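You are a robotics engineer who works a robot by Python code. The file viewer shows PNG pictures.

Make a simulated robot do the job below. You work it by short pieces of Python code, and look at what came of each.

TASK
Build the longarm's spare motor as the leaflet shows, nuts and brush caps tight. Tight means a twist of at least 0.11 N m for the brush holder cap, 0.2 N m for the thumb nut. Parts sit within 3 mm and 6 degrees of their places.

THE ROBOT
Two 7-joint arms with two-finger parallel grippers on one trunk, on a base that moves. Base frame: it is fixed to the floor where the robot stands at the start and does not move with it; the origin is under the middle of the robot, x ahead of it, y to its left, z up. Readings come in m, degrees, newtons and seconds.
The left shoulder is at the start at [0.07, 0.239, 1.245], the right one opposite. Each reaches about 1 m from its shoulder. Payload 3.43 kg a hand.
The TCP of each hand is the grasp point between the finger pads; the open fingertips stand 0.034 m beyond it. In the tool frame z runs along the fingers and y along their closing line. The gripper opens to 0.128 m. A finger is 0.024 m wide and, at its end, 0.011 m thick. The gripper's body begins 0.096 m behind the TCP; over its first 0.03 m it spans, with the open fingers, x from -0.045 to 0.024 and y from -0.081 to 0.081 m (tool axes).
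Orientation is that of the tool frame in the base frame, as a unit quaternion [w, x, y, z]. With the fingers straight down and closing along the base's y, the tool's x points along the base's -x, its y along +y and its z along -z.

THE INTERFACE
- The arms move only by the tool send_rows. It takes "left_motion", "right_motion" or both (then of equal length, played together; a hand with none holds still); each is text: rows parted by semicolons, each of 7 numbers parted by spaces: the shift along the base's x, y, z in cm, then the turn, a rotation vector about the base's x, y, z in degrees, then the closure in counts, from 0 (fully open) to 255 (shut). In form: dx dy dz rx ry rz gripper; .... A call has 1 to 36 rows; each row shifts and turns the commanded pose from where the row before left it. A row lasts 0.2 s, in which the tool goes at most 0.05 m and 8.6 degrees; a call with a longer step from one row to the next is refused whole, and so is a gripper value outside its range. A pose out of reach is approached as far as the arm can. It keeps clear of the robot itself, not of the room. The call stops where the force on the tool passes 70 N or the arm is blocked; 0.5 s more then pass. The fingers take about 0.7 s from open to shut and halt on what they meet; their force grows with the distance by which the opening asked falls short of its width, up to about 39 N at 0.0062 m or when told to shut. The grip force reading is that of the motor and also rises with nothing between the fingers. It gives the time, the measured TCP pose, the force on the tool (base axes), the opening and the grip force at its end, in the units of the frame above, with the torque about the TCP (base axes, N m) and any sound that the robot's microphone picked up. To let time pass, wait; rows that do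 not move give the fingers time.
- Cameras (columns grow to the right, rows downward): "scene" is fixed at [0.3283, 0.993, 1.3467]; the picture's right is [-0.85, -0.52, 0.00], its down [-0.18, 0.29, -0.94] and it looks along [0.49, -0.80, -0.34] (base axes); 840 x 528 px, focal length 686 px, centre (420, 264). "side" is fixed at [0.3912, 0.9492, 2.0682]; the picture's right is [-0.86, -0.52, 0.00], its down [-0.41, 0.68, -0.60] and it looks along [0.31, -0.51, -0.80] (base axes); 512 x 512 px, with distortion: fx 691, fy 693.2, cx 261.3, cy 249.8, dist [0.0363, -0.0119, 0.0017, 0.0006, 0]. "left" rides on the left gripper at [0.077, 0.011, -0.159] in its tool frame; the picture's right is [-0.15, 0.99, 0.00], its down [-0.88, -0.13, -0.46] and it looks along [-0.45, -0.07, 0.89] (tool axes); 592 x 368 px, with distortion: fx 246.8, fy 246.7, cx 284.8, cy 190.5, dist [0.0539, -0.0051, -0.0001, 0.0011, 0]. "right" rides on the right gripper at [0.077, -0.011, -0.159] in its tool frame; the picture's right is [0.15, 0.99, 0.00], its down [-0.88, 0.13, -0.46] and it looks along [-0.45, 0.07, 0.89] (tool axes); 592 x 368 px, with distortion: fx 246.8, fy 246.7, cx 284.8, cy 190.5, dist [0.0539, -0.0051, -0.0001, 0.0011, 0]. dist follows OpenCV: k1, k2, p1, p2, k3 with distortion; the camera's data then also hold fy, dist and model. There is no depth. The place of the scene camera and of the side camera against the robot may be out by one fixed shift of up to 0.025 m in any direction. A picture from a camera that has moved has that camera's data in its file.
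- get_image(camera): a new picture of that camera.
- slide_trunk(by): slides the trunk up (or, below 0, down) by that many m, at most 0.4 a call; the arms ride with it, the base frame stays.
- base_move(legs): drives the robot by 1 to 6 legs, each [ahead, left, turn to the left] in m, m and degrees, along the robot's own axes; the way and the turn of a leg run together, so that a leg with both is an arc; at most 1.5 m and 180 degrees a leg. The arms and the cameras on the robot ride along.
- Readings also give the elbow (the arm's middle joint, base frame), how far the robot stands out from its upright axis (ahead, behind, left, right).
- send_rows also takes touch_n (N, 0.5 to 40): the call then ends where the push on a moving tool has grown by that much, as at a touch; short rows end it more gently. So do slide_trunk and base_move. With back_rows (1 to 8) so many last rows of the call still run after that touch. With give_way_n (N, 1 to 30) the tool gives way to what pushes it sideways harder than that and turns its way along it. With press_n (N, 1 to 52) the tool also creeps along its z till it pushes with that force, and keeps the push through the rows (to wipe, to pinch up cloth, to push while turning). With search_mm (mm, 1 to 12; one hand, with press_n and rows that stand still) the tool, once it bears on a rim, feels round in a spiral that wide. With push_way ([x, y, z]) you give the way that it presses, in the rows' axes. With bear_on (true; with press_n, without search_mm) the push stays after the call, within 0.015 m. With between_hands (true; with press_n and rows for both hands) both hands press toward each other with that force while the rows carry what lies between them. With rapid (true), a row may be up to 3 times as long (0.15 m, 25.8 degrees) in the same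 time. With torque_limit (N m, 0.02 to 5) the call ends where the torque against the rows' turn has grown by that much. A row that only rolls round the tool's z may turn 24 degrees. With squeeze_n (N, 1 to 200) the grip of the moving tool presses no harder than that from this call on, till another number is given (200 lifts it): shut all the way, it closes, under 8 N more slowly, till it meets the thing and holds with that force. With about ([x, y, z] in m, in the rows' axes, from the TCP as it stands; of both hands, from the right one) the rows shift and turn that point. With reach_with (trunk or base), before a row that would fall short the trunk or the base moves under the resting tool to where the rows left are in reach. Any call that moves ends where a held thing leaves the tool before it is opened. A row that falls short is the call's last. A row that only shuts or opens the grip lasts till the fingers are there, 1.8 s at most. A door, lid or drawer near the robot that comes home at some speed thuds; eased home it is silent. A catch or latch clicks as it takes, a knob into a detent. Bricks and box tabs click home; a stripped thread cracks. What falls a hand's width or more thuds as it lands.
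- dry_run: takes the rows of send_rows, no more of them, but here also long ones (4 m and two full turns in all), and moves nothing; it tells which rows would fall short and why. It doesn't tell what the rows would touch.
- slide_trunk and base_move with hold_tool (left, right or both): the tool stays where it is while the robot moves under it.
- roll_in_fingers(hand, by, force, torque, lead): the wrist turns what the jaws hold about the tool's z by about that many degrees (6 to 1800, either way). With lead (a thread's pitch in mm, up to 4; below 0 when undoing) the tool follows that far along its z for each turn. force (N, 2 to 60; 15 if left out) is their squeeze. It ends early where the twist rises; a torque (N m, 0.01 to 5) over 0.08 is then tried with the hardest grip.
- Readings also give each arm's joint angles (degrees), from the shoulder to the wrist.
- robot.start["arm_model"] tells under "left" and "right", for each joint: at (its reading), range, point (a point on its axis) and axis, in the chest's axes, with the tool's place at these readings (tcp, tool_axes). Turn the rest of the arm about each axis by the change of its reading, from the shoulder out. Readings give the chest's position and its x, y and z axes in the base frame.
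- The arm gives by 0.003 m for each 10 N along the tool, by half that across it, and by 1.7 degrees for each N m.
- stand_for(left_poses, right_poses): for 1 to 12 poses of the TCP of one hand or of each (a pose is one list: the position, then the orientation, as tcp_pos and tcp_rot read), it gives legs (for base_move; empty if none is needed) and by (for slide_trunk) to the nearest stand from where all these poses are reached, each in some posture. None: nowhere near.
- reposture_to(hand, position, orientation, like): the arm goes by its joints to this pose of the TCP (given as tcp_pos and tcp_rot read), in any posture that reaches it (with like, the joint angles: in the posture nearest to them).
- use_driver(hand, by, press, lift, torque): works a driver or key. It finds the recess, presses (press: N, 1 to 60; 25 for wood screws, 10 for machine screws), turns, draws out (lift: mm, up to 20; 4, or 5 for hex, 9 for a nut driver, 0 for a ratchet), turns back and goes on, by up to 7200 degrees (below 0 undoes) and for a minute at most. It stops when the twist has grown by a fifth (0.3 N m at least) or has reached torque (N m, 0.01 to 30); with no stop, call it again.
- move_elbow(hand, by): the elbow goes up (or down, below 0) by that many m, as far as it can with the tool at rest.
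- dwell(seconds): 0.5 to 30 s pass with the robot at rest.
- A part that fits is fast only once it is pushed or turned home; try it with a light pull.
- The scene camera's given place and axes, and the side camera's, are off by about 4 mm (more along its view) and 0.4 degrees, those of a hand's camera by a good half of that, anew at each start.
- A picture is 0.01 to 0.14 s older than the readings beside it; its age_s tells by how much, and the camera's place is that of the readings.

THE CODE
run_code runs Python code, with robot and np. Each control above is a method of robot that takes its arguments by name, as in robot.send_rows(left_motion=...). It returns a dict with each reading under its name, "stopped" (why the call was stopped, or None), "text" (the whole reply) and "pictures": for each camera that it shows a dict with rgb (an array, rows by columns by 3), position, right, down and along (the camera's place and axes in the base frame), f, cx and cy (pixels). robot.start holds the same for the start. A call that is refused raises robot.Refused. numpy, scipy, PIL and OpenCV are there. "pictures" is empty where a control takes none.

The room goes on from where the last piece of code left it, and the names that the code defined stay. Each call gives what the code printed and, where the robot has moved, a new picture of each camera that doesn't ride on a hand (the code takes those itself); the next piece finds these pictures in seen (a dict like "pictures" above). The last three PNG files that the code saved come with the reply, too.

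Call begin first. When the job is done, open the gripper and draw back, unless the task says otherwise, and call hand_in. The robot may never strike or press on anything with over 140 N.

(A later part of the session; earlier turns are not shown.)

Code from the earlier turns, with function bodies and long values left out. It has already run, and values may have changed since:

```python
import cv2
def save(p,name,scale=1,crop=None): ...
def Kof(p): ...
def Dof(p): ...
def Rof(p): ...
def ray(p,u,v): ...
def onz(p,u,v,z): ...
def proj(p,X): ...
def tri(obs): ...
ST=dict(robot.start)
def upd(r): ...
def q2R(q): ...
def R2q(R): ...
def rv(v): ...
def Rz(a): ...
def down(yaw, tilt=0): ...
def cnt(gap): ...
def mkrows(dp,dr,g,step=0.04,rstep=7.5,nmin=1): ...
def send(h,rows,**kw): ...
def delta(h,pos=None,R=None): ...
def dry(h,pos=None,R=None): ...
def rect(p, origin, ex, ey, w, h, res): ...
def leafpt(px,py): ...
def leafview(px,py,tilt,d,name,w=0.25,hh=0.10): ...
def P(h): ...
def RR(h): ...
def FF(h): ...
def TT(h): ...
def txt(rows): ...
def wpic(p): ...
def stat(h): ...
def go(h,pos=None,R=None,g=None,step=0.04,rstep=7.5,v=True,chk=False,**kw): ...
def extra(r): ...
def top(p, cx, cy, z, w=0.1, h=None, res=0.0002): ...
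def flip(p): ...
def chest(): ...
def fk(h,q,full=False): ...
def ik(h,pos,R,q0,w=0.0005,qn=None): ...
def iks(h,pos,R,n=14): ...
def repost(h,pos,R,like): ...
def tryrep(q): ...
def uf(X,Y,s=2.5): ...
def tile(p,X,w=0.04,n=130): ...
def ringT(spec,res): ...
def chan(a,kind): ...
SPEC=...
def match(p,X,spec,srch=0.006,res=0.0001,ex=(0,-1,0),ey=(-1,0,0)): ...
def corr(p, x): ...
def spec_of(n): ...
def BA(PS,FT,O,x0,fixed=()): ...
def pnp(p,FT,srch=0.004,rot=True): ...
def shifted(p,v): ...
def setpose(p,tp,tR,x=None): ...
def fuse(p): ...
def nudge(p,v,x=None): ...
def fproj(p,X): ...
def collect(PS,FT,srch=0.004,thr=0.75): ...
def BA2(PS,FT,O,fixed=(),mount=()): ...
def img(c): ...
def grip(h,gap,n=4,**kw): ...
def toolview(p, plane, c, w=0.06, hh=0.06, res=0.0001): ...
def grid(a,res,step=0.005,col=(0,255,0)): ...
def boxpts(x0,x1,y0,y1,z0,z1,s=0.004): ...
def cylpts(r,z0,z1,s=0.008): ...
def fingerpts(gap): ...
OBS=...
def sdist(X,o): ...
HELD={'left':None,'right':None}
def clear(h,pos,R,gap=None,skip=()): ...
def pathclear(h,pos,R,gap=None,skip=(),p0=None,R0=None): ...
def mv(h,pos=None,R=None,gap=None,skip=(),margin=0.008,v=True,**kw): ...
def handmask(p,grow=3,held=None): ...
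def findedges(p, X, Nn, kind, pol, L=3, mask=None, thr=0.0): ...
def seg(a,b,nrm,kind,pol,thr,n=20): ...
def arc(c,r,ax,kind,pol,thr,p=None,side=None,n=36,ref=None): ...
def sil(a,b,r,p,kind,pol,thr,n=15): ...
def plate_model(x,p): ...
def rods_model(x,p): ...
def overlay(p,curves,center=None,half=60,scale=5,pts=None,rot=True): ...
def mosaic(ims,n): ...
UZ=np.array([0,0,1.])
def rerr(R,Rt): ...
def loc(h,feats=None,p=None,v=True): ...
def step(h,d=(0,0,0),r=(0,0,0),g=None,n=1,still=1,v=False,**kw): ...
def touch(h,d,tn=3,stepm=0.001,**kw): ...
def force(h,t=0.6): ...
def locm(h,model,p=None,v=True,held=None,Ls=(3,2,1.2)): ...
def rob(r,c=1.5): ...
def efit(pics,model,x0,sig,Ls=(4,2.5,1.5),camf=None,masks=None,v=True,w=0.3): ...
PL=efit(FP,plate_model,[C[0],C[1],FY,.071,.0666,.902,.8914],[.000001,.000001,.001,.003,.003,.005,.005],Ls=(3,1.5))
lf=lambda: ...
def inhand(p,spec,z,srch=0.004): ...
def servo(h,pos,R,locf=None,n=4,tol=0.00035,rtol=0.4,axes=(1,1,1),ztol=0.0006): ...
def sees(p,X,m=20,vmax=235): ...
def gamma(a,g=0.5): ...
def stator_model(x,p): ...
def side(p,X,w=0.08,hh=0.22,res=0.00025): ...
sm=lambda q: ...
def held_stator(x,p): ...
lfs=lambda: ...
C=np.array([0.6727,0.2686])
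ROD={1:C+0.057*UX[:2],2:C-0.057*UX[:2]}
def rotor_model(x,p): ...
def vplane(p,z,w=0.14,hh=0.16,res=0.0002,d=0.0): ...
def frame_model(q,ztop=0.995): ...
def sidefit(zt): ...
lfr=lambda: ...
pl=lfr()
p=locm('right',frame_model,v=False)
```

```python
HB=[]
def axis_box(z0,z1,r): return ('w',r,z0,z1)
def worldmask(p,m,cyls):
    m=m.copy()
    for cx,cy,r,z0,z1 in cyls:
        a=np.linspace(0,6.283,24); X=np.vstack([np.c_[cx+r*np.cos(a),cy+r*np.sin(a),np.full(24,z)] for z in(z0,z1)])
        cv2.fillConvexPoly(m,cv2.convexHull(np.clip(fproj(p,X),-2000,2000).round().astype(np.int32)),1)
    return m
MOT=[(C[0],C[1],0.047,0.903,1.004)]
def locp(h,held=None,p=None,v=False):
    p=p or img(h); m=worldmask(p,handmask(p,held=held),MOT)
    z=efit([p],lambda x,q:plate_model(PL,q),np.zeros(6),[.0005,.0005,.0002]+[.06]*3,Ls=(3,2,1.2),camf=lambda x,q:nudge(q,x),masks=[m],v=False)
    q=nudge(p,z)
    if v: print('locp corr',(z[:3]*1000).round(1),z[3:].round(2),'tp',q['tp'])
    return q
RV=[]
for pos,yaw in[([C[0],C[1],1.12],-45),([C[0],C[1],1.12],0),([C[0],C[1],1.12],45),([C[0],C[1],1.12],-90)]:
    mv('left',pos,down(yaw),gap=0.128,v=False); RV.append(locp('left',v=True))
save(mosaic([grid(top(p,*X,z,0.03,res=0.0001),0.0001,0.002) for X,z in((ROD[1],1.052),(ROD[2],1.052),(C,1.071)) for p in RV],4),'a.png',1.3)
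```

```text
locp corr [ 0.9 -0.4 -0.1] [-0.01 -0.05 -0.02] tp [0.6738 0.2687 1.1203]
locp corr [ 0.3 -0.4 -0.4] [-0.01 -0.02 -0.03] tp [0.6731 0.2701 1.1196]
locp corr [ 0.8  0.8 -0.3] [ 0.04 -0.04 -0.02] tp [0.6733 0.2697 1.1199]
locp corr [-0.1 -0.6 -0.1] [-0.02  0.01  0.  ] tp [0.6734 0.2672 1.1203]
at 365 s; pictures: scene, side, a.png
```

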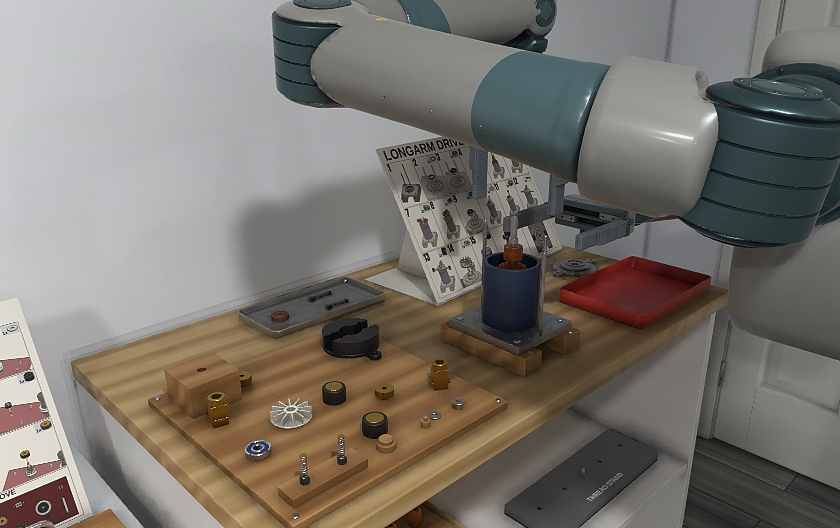

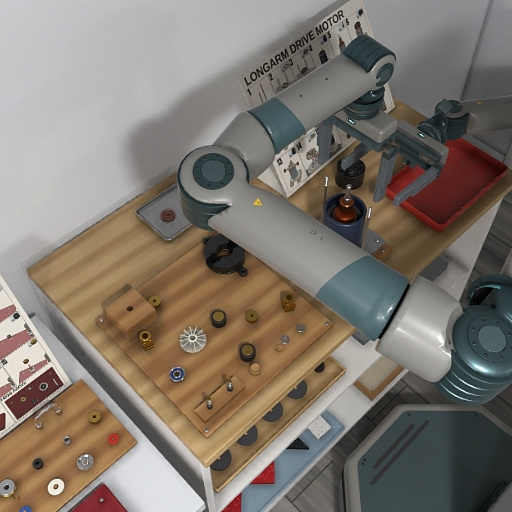

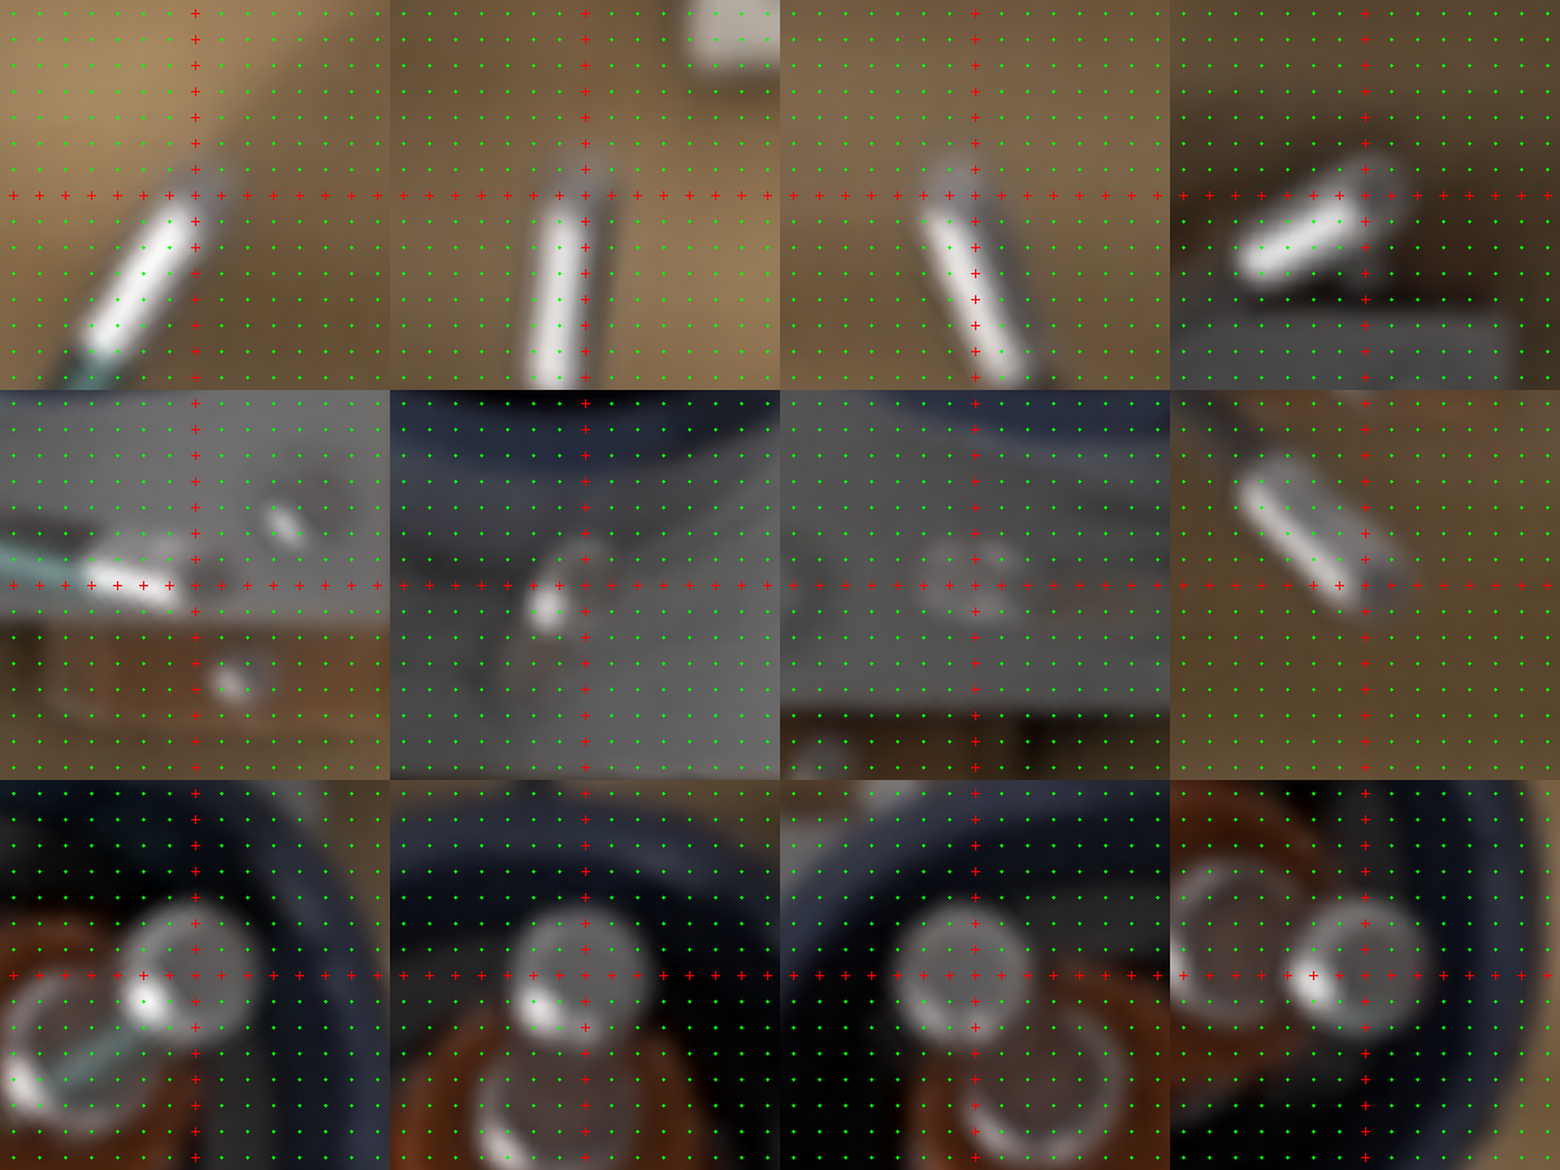

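```python
SPEC['ear']=('lum',[(0,.003,0),(.003,.0072,1)])
mv('left',[0.74,0.42,1.12],down(-45),v=False); mv('left',[0.827,0.4652,1.0],down(-45),gap=0.108,v=False); mv('left',[0.827,0.4652,0.95],down(-45),v=False)
p=loc('left')
for X in([0.884,0.4645,0.880],[0.770,0.466,0.880]): print(match(p,np.array(X),SPEC['ear'],0.003))
def carrier_model(x,p): return [arc([x[0],x[1],x[2]],x[3],UZ,'rgb',0,0.08,p,(-70,70))]
save(mosaic([grid(gamma(top(p,0.827,0.4652,z,0.14,res=0.0002)),0.0002,0.01) for z in (0.902,0.880)],2),'b.png')
```

```text
no landmarks
(array([0.8853, 0.4636, 0.88  ]), 0.7616041302680969)
(array([0.7713, 0.4649, 0.88  ]), 0.7897515892982483)
at 370 s; pictures: scene, side, b.png
```

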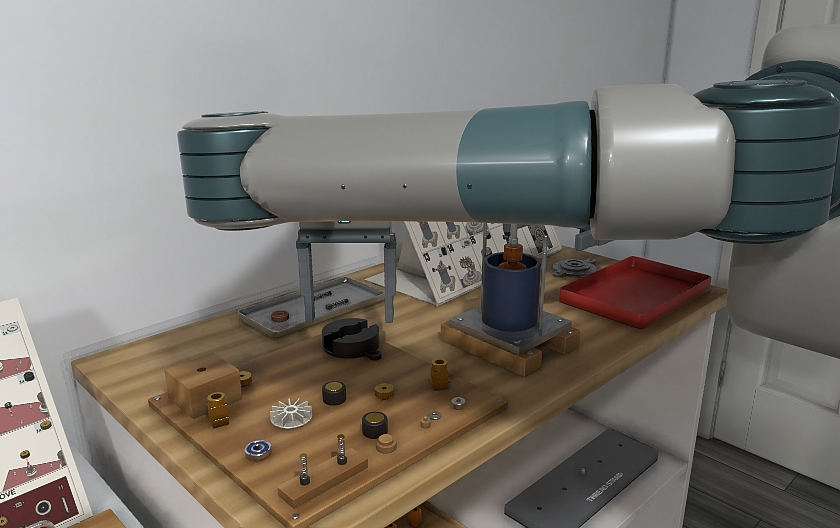

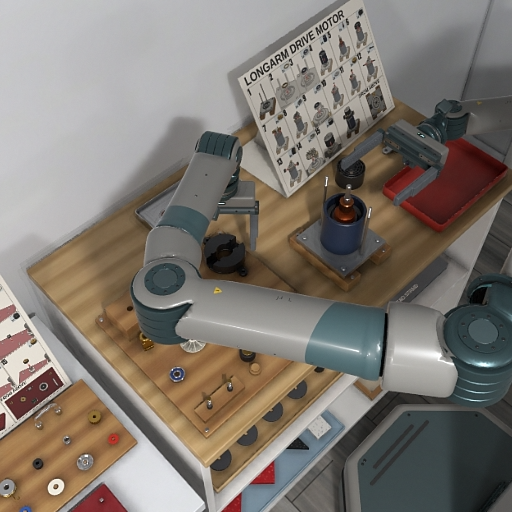

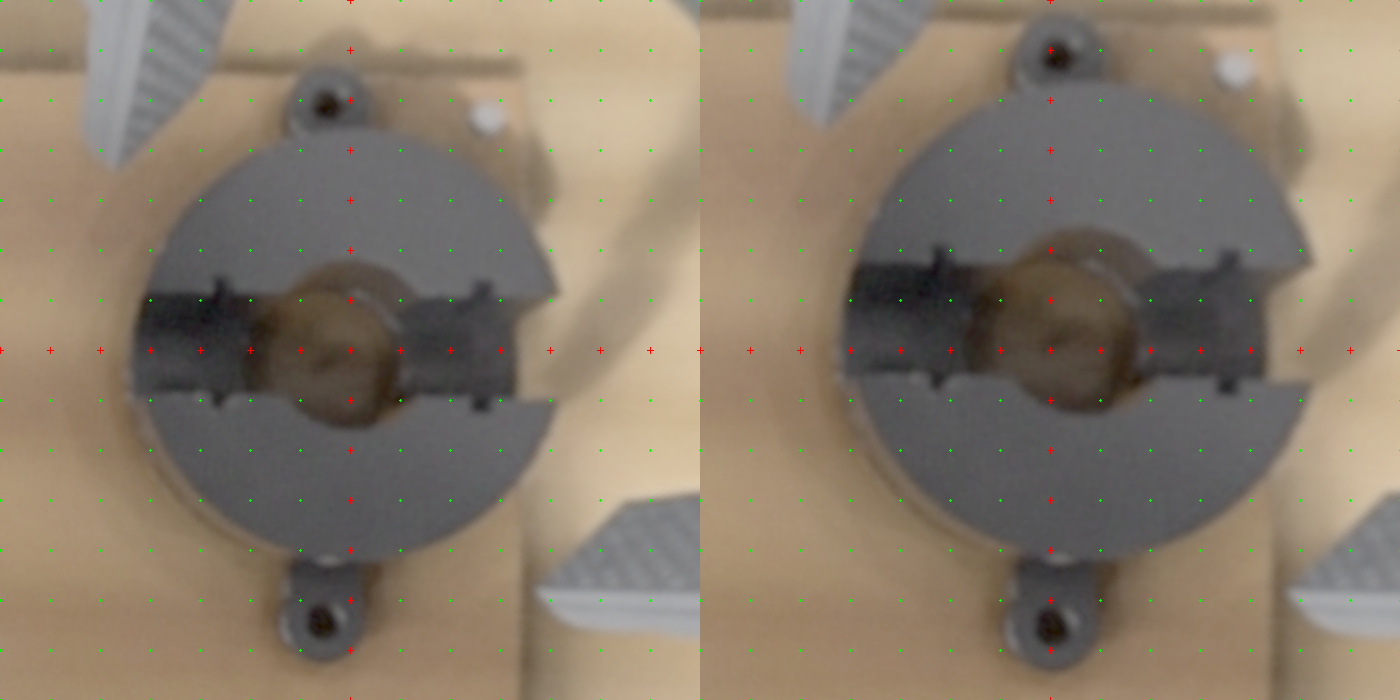

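```python
step('left',np.array([0.828,0.4649,0.918])-p['tp'],rerr(p['tR'],down(-45)),n=4,still=2,v=True)
grip('left',0,n=6,squeeze_n=25); stat('left'); pg=img('left'); print(pg['tp'],rerr(pg['tR'],down(-45)))
step('left',[0,0,0.04],n=6,v=True); OBS.pop('carrier')
p=img('left'); zE=pg['tp'][2]-0.880; zT=pg['tp'][2]-0.902
def tplane(p,z,yaw,w=0.14,res=0.0002):
    Rr=p['tR']@down(yaw).T; ex=Rr@[0,-1,0]; ey=Rr@[-1,0,0]; X=p['tp']+p['tR'][:,2]*z
    return rect(p,X-ex*w/2-ey*w/2,ex,ey,w+res*.01,w+res*.01,res)
EH=[]
for sg in(1,-1):
    X=p['tp']+p['tR']@down(-45).T@np.array([sg*0.057,-sg*0.0007,-zE]); Y,s=match(p,X,SPEC['ear'],0.003,ex=-p['tR'][:,1],ey=p['tR'][:,0]); EH.append(p['tR'].T@(Y-p['tp'])); print(down(-45)@EH[-1]*1000,s)
save(mosaic([grid(gamma(tplane(p,z,-45)),0.0002,0.01) for z in (zT,zE)],2),'b.png')
```

```text
left t 371.0 pos [0.8261 0.4653 0.9181] z [ 0.004 -0.001 -1.   ] y [0.712 0.702 0.002] F [-0.8 -0.1 -0.6] T [ 0.02 -0.01  0.03] gap 0.108 gf 0.0 stop None
left t 373.2 pos [0.8262 0.4648 0.9183] z [-0.002 -0.001 -1.   ] y [ 0.713  0.701 -0.003] F [-0.4  0.1  0.9] T [ 0.01 -0.11  0.02] gap 0.0869 gf 23.4 stop None
[0.8263 0.4646 0.9186] [ 0.0631 -0.1417  0.4274]
left t 375.0 pos [0.8265 0.4661 0.9566] z [-0.004  0.001 -1.   ] y [ 0.711  0.703 -0.002] F [-0.7  0.3 -1.1] T [-0.02 -0.    0.02] gap 0.0869 gf 23.1 stop None
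Traceback (most recent call last):
  File "code63", line 11, in <module>
    X=p['tp']+p['tR']@down(-45).T@np.array([sg*0.057,-sg*0.0007,-zE]); Y,s=match(p,X,SPEC['ear'],0.003,ex=-p['tR'][:,1],ey=p['tR'][:,0]); EH.append(p['tR'].T@(Y-p['tp'])); print(down(-45)@EH[-1]*1000,s)
                                                                                                                                                               ~^~~~~~~~
TypeError: unsupported operand type(s) for -: 'NoneType' and 'float'
at 375 s; pictures: scene, side
```

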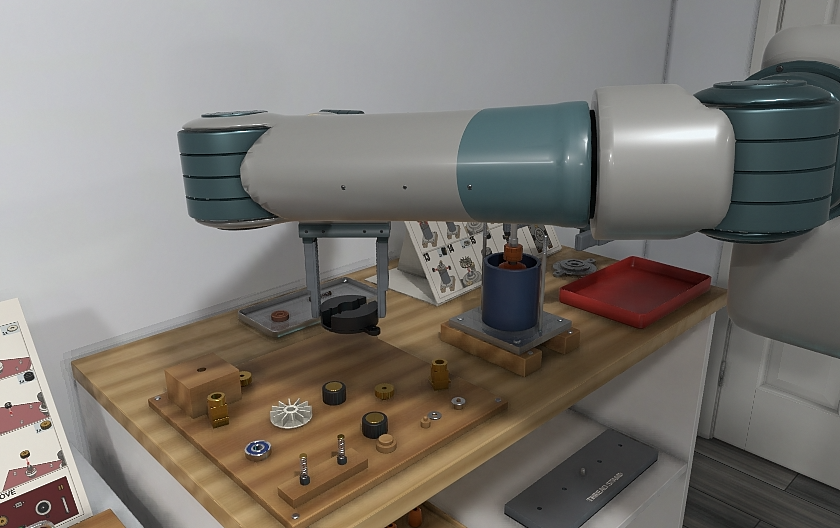

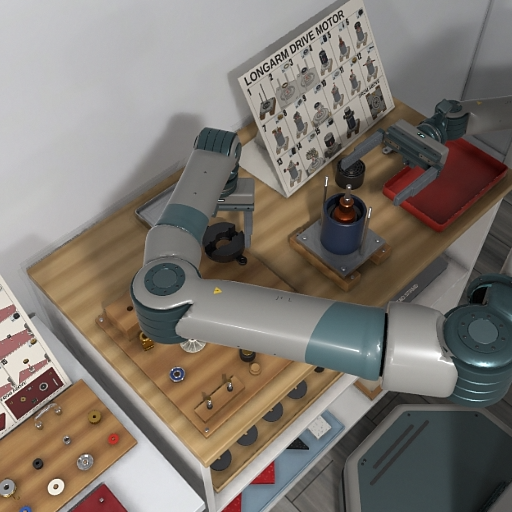

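```python
save(mosaic([grid(gamma(tplane(p,z,-45)),0.0002,0.01) for z in (zT,zE)],2),'b.png',1.2); print(zT,zE)
```

```text
0.01662736602872461 0.03862736602872463
at 375 s; pictures: b.png
```

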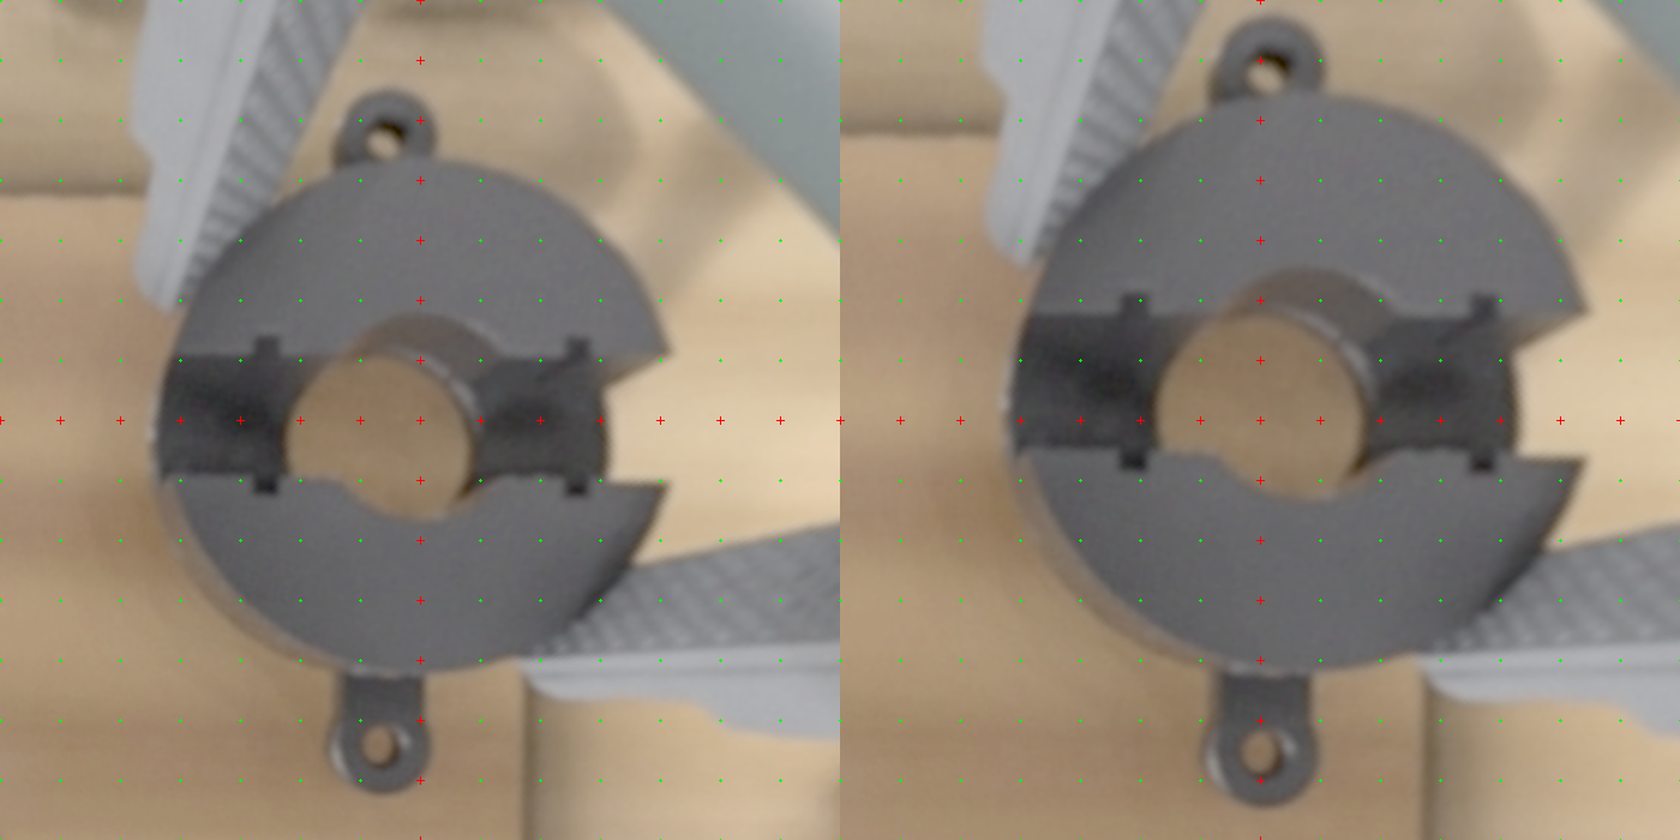

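```python
HELD['left']=np.vstack([cylpts(0.044,0.016,0.047),(np.array([[0.057,0,-0.047],[-0.057,0,-0.047],[0.066,0,-0.044],[-0.066,0,-0.044]])@down(-45))])
HB=[(-.046,.046,-.046,.046,0.016,.047),(.028,.052,-.052,-.028,.035,.047),(.028,.052,.028,.052,.035,.047)]
mv('left',[0.80,0.46,1.14],down(-45),v=False); TG=np.array([C[0]-0.0009,C[1]+0.0012]); RT=down(-45.27)
mv('left',[*TG,1.135],RT,v=False); mv('left',[*TG,1.104],RT,skip=('rod1','rod2'),v=False)
lfc=lambda: locp('left',HB)
p=servo('left',[*TG,1.103],RT,lfc,n=6,tol=0.0003,rtol=0.25); print(p['tp']-p['tp0'])
pr=locm('right',frame_model,v=False)
save(grid(vplane(pr,1.05,hh=0.08,w=0.15,res=0.0001),0.0001,0.005),'a.png'); save(overlay(p,plate_model(PL,p)+[np.array([[*ROD[i],z] for i in(1,2) for z in np.linspace(.95,1.052,12)])],[*C,1.0],100,5),'b.png')
```

```text
servo 0 err mm [-1.14  0.59 -1.35] deg [ 0.12  0.26 -0.06]
 servo 2 err mm [0.05 0.08 0.39] deg [-0.06  0.21 -0.05]
[-0.     -0.0011 -0.    ]
at 381 s; pictures: scene, side, a.png, b.png
```

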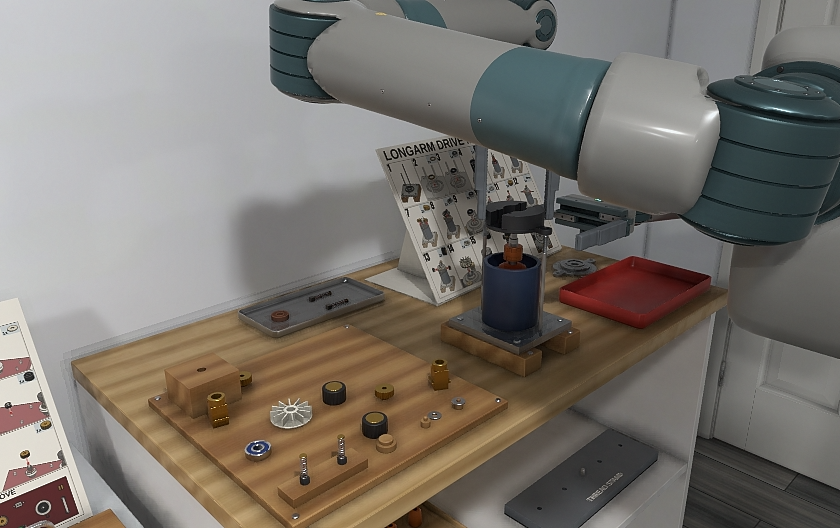

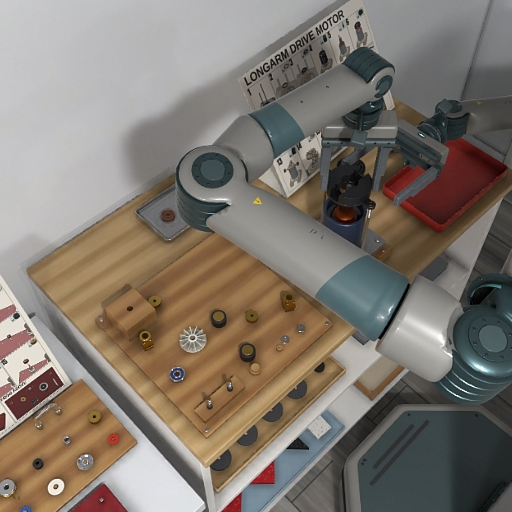

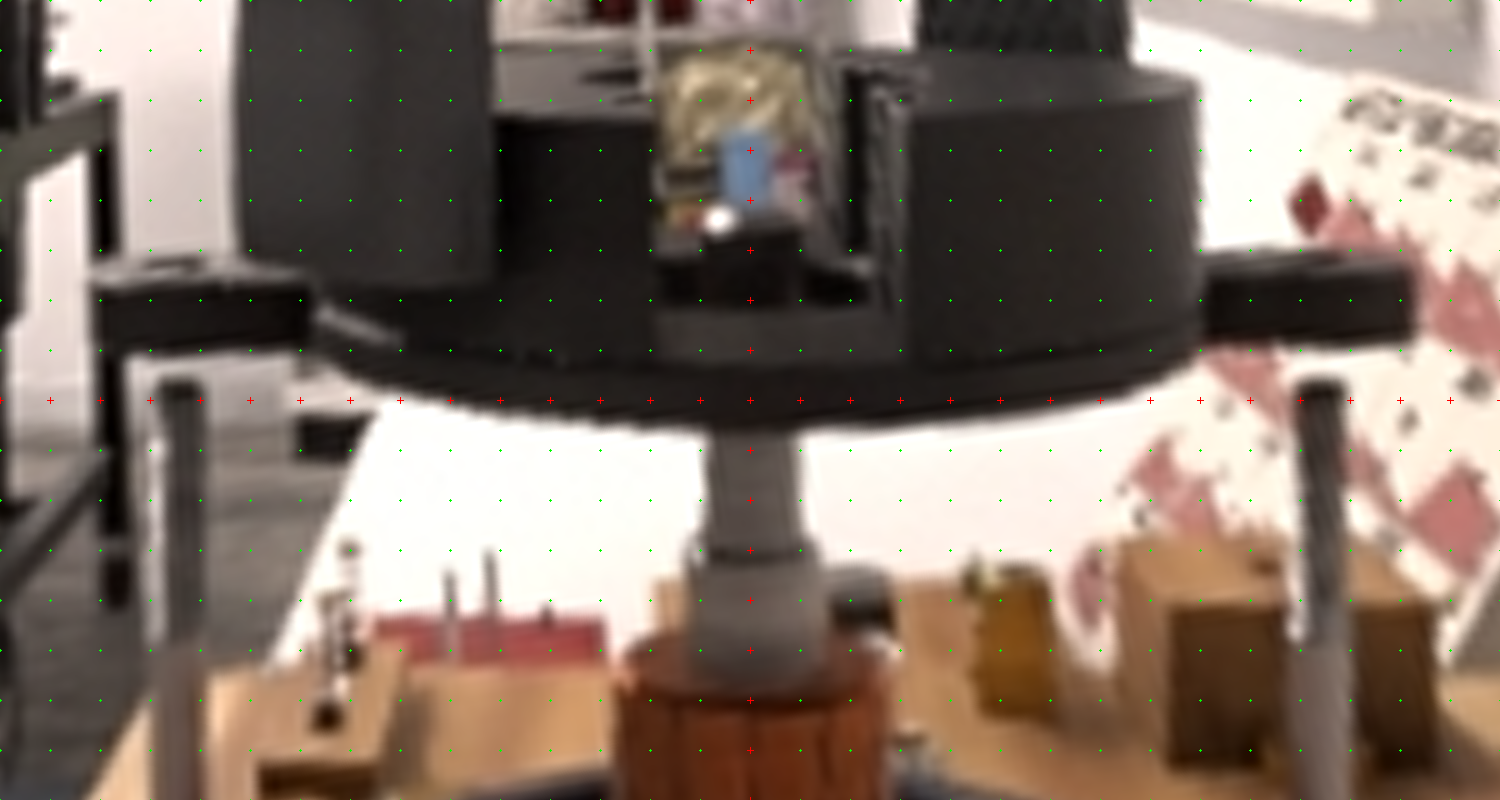

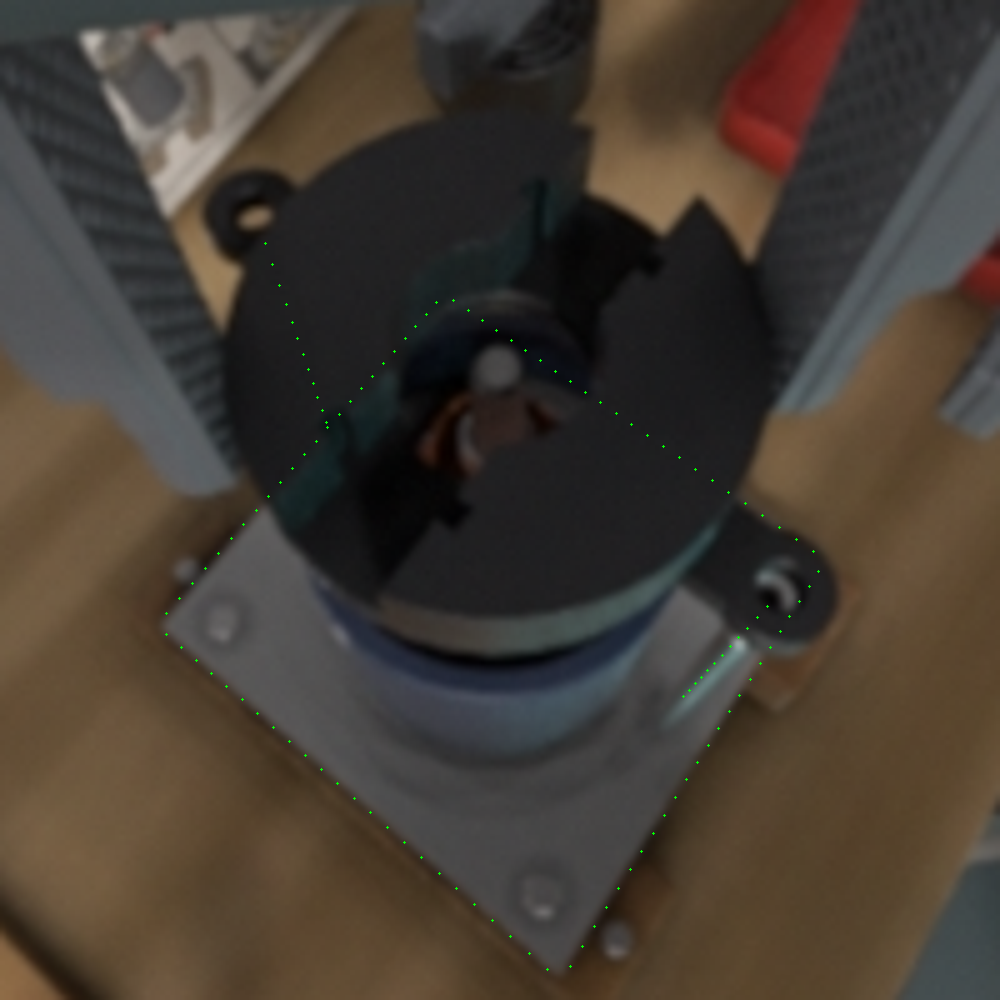

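```python
step('left',[-0.0004,0,0],still=1)
touch('left',[0,0,-0.014],4,0.0006); p=lfc(); print(p['tp'],force('left'))
pr=locm('right',frame_model,v=False)
save(grid(vplane(pr,1.05,hh=0.08,w=0.15,res=0.0001),0.0001,0.005),'a.png')
```

```text
left t 386.7 pos [0.671  0.2688 1.0885] z [ 0.002 -0.001 -1.   ] y [0.709 0.705 0.001] F [-0.2  1.  -1.8] T [-0.01 -0.01  0.  ] gap 0.0869 gf 23.4 stop None
[0.6715 0.2688 1.0897] (array([ 0.2672,  0.5819, -2.3   ]), array([-0.0146, -0.0242,  0.01  ]))
at 387 s; pictures: scene, side, a.png
```

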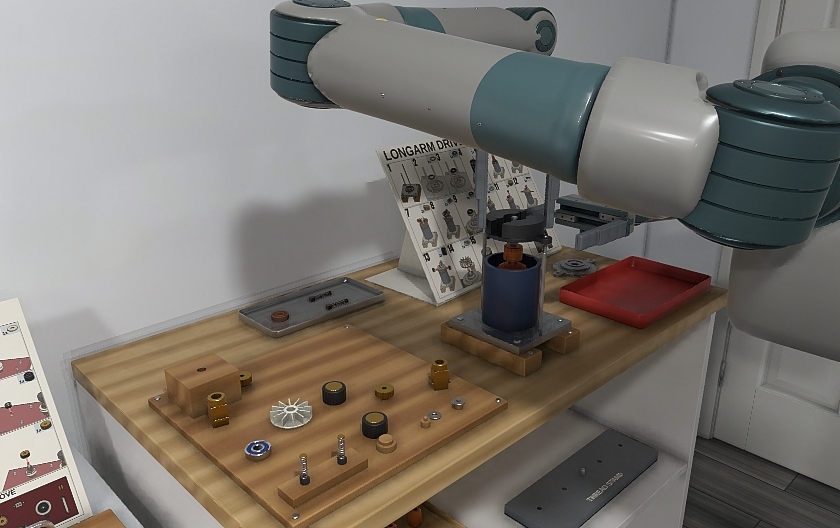

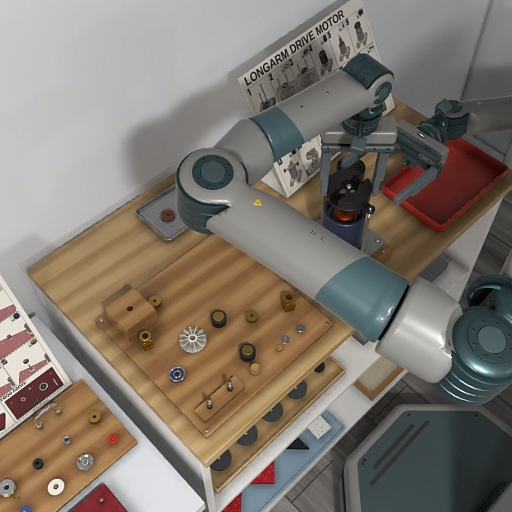

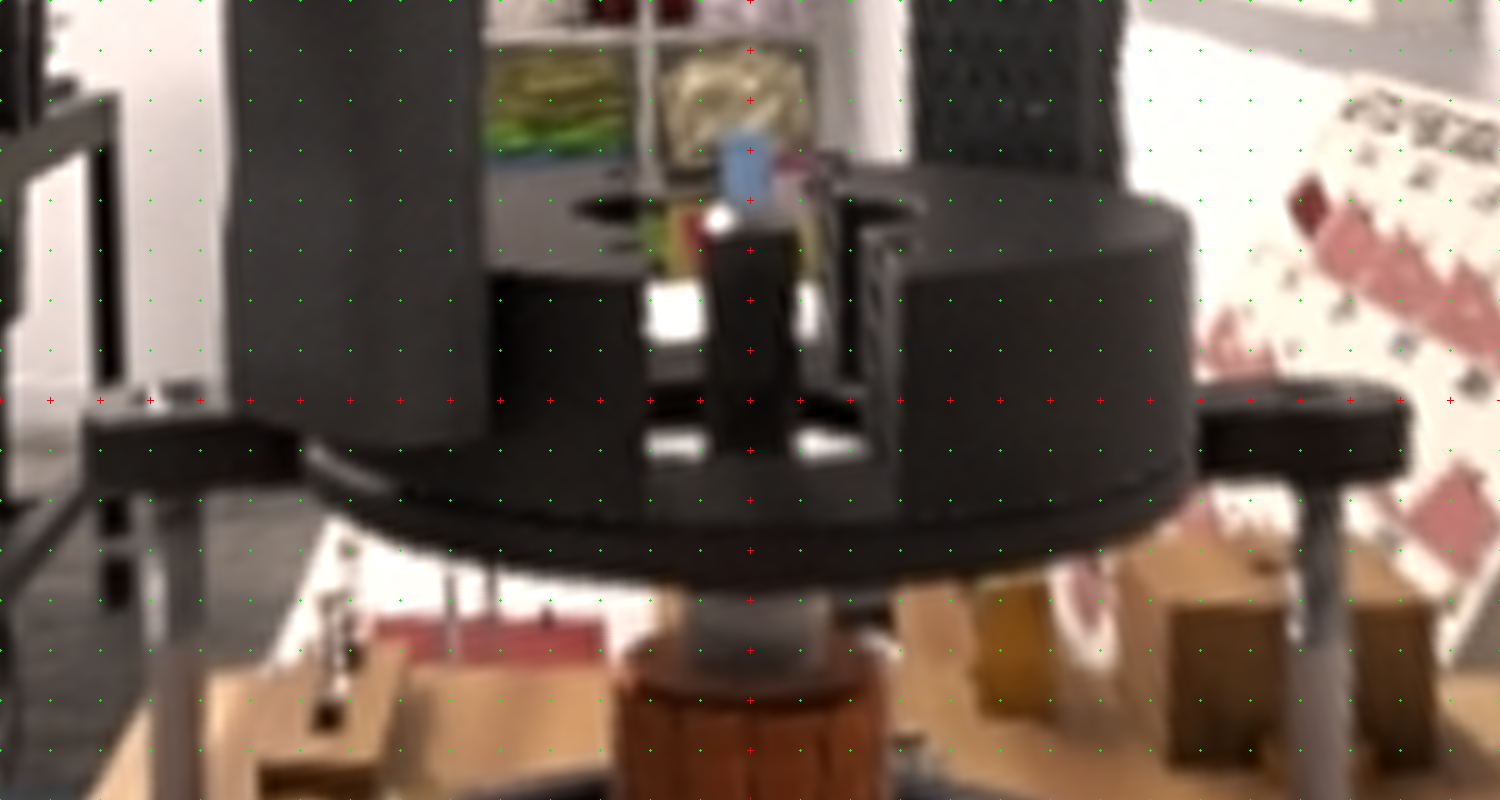

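```python
touch('left',[0,0,-0.034],6,0.0012); p=lfc(); print(p['tp'],force('left'))
if not ST['stopped']:
    touch('left',[0,0,-0.014],6,0.0006); p=lfc(); print(p['tp'],force('left'))
pr=locm('right',frame_model,v=False)
save(grid(vplane(pr,1.02,hh=0.08,w=0.15,res=0.0001),0.0001,0.005),'a.png')
```

```text
left t 393.6 pos [0.671  0.2685 1.0545] z [ 0.002  0.001 -1.   ] y [0.709 0.705 0.003] F [-0.2  0.5 -2.3] T [ 0.01  0.   -0.01] gap 0.0869 gf 23.3 stop None
[0.6713 0.2691 1.0549] (array([-0.2906,  0.752 , -0.6   ]), array([-0.0218,  0.0049, -0.01  ]))
   >> stopped in row 19 (left hand): the force on the tool changed by as much as was asked; the commanded pose now lies on the row's line, as far along as the tool got
left t 398.5 pos [0.6703 0.2706 1.046 ] z [ 0.002 -0.001 -1.   ] y [0.71  0.704 0.001] F [ 0.2 -1.   0.2] T [-0.05  0.04  0.03] gap 0.0869 gf 23.3 stop stopped in row 19 (left hand): the force on the tool changed by as much as was asked; the commanded pose now lies on the row's line, as far along as the tool got
[0.6707 0.2696 1.0461] (array([-0.1462, -1.0671, -0.1   ]), array([-0.0533,  0.0485,  0.01  ]))
at 399 s; pictures: scene, side, a.png
```

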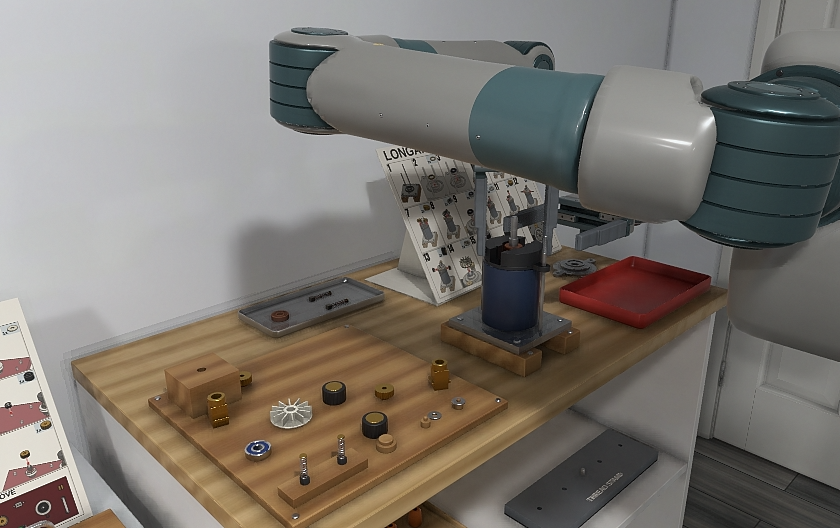

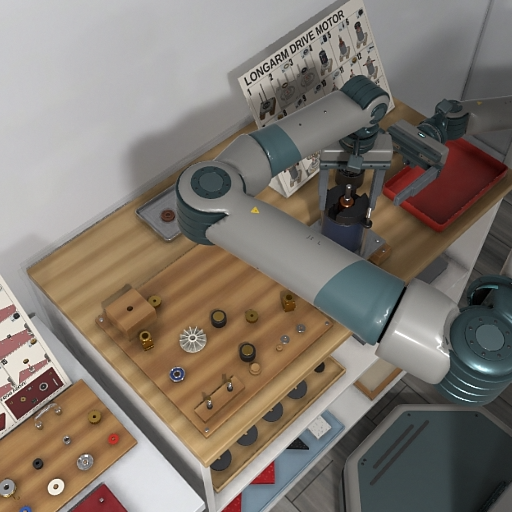

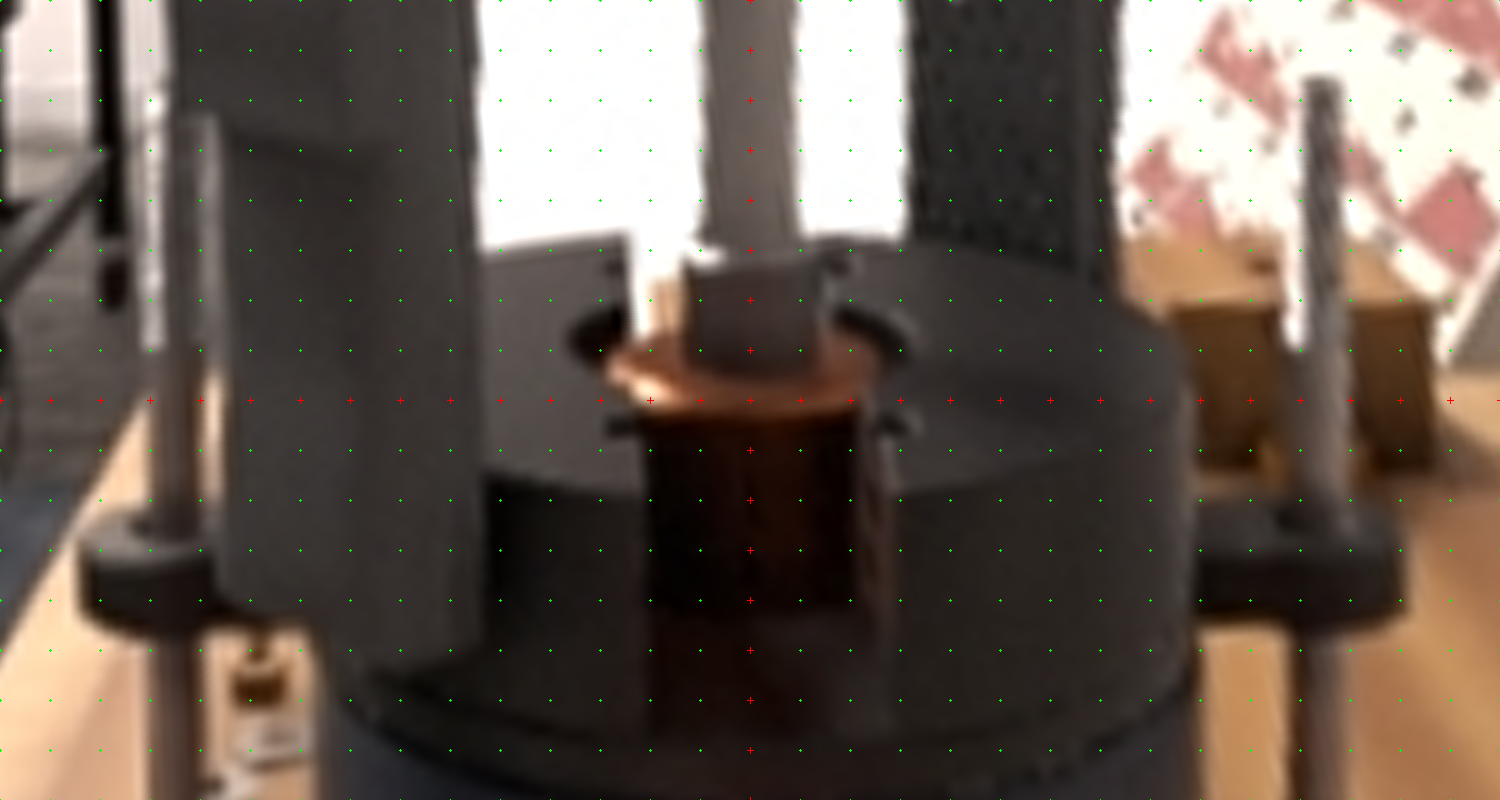

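```python
step('left',[0.0009,0,0.0006],still=2); step('left',[0,0,-0.0025],n=3,still=2,v=True)
grip('left',0.108,n=4); HELD['left']=None; step('left',[0,0,0.075],n=5)
OBS['stator']=('c',C[0],C[1],0.044,1.028); MOT=[(C[0],C[1],0.047,0.903,1.03)]
p=locp('left',v=True); pr=locm('right',frame_model,v=False)
save(grid(vplane(pr,1.02,hh=0.08,w=0.15,res=0.0001),0.0001,0.005),'a.png'); save(grid(gamma(top(p,*C,1.0275,0.12,res=0.000125)),0.000125),'b.png')
```

```text
left t 400.9 pos [0.671  0.2695 1.0461] z [ 0.  0. -1.] y [0.711 0.703 0.   ] F [-0.5  0.3  2.3] T [-0.11  0.11  0.  ] gap 0.0869 gf 23.3 stop None
locp corr [ 1.2 -1.3 -0.2] [-0.07 -0.07 -0.05] tp [0.6722 0.2692 1.1191]
at 405 s; pictures: scene, side, a.png, b.png
```

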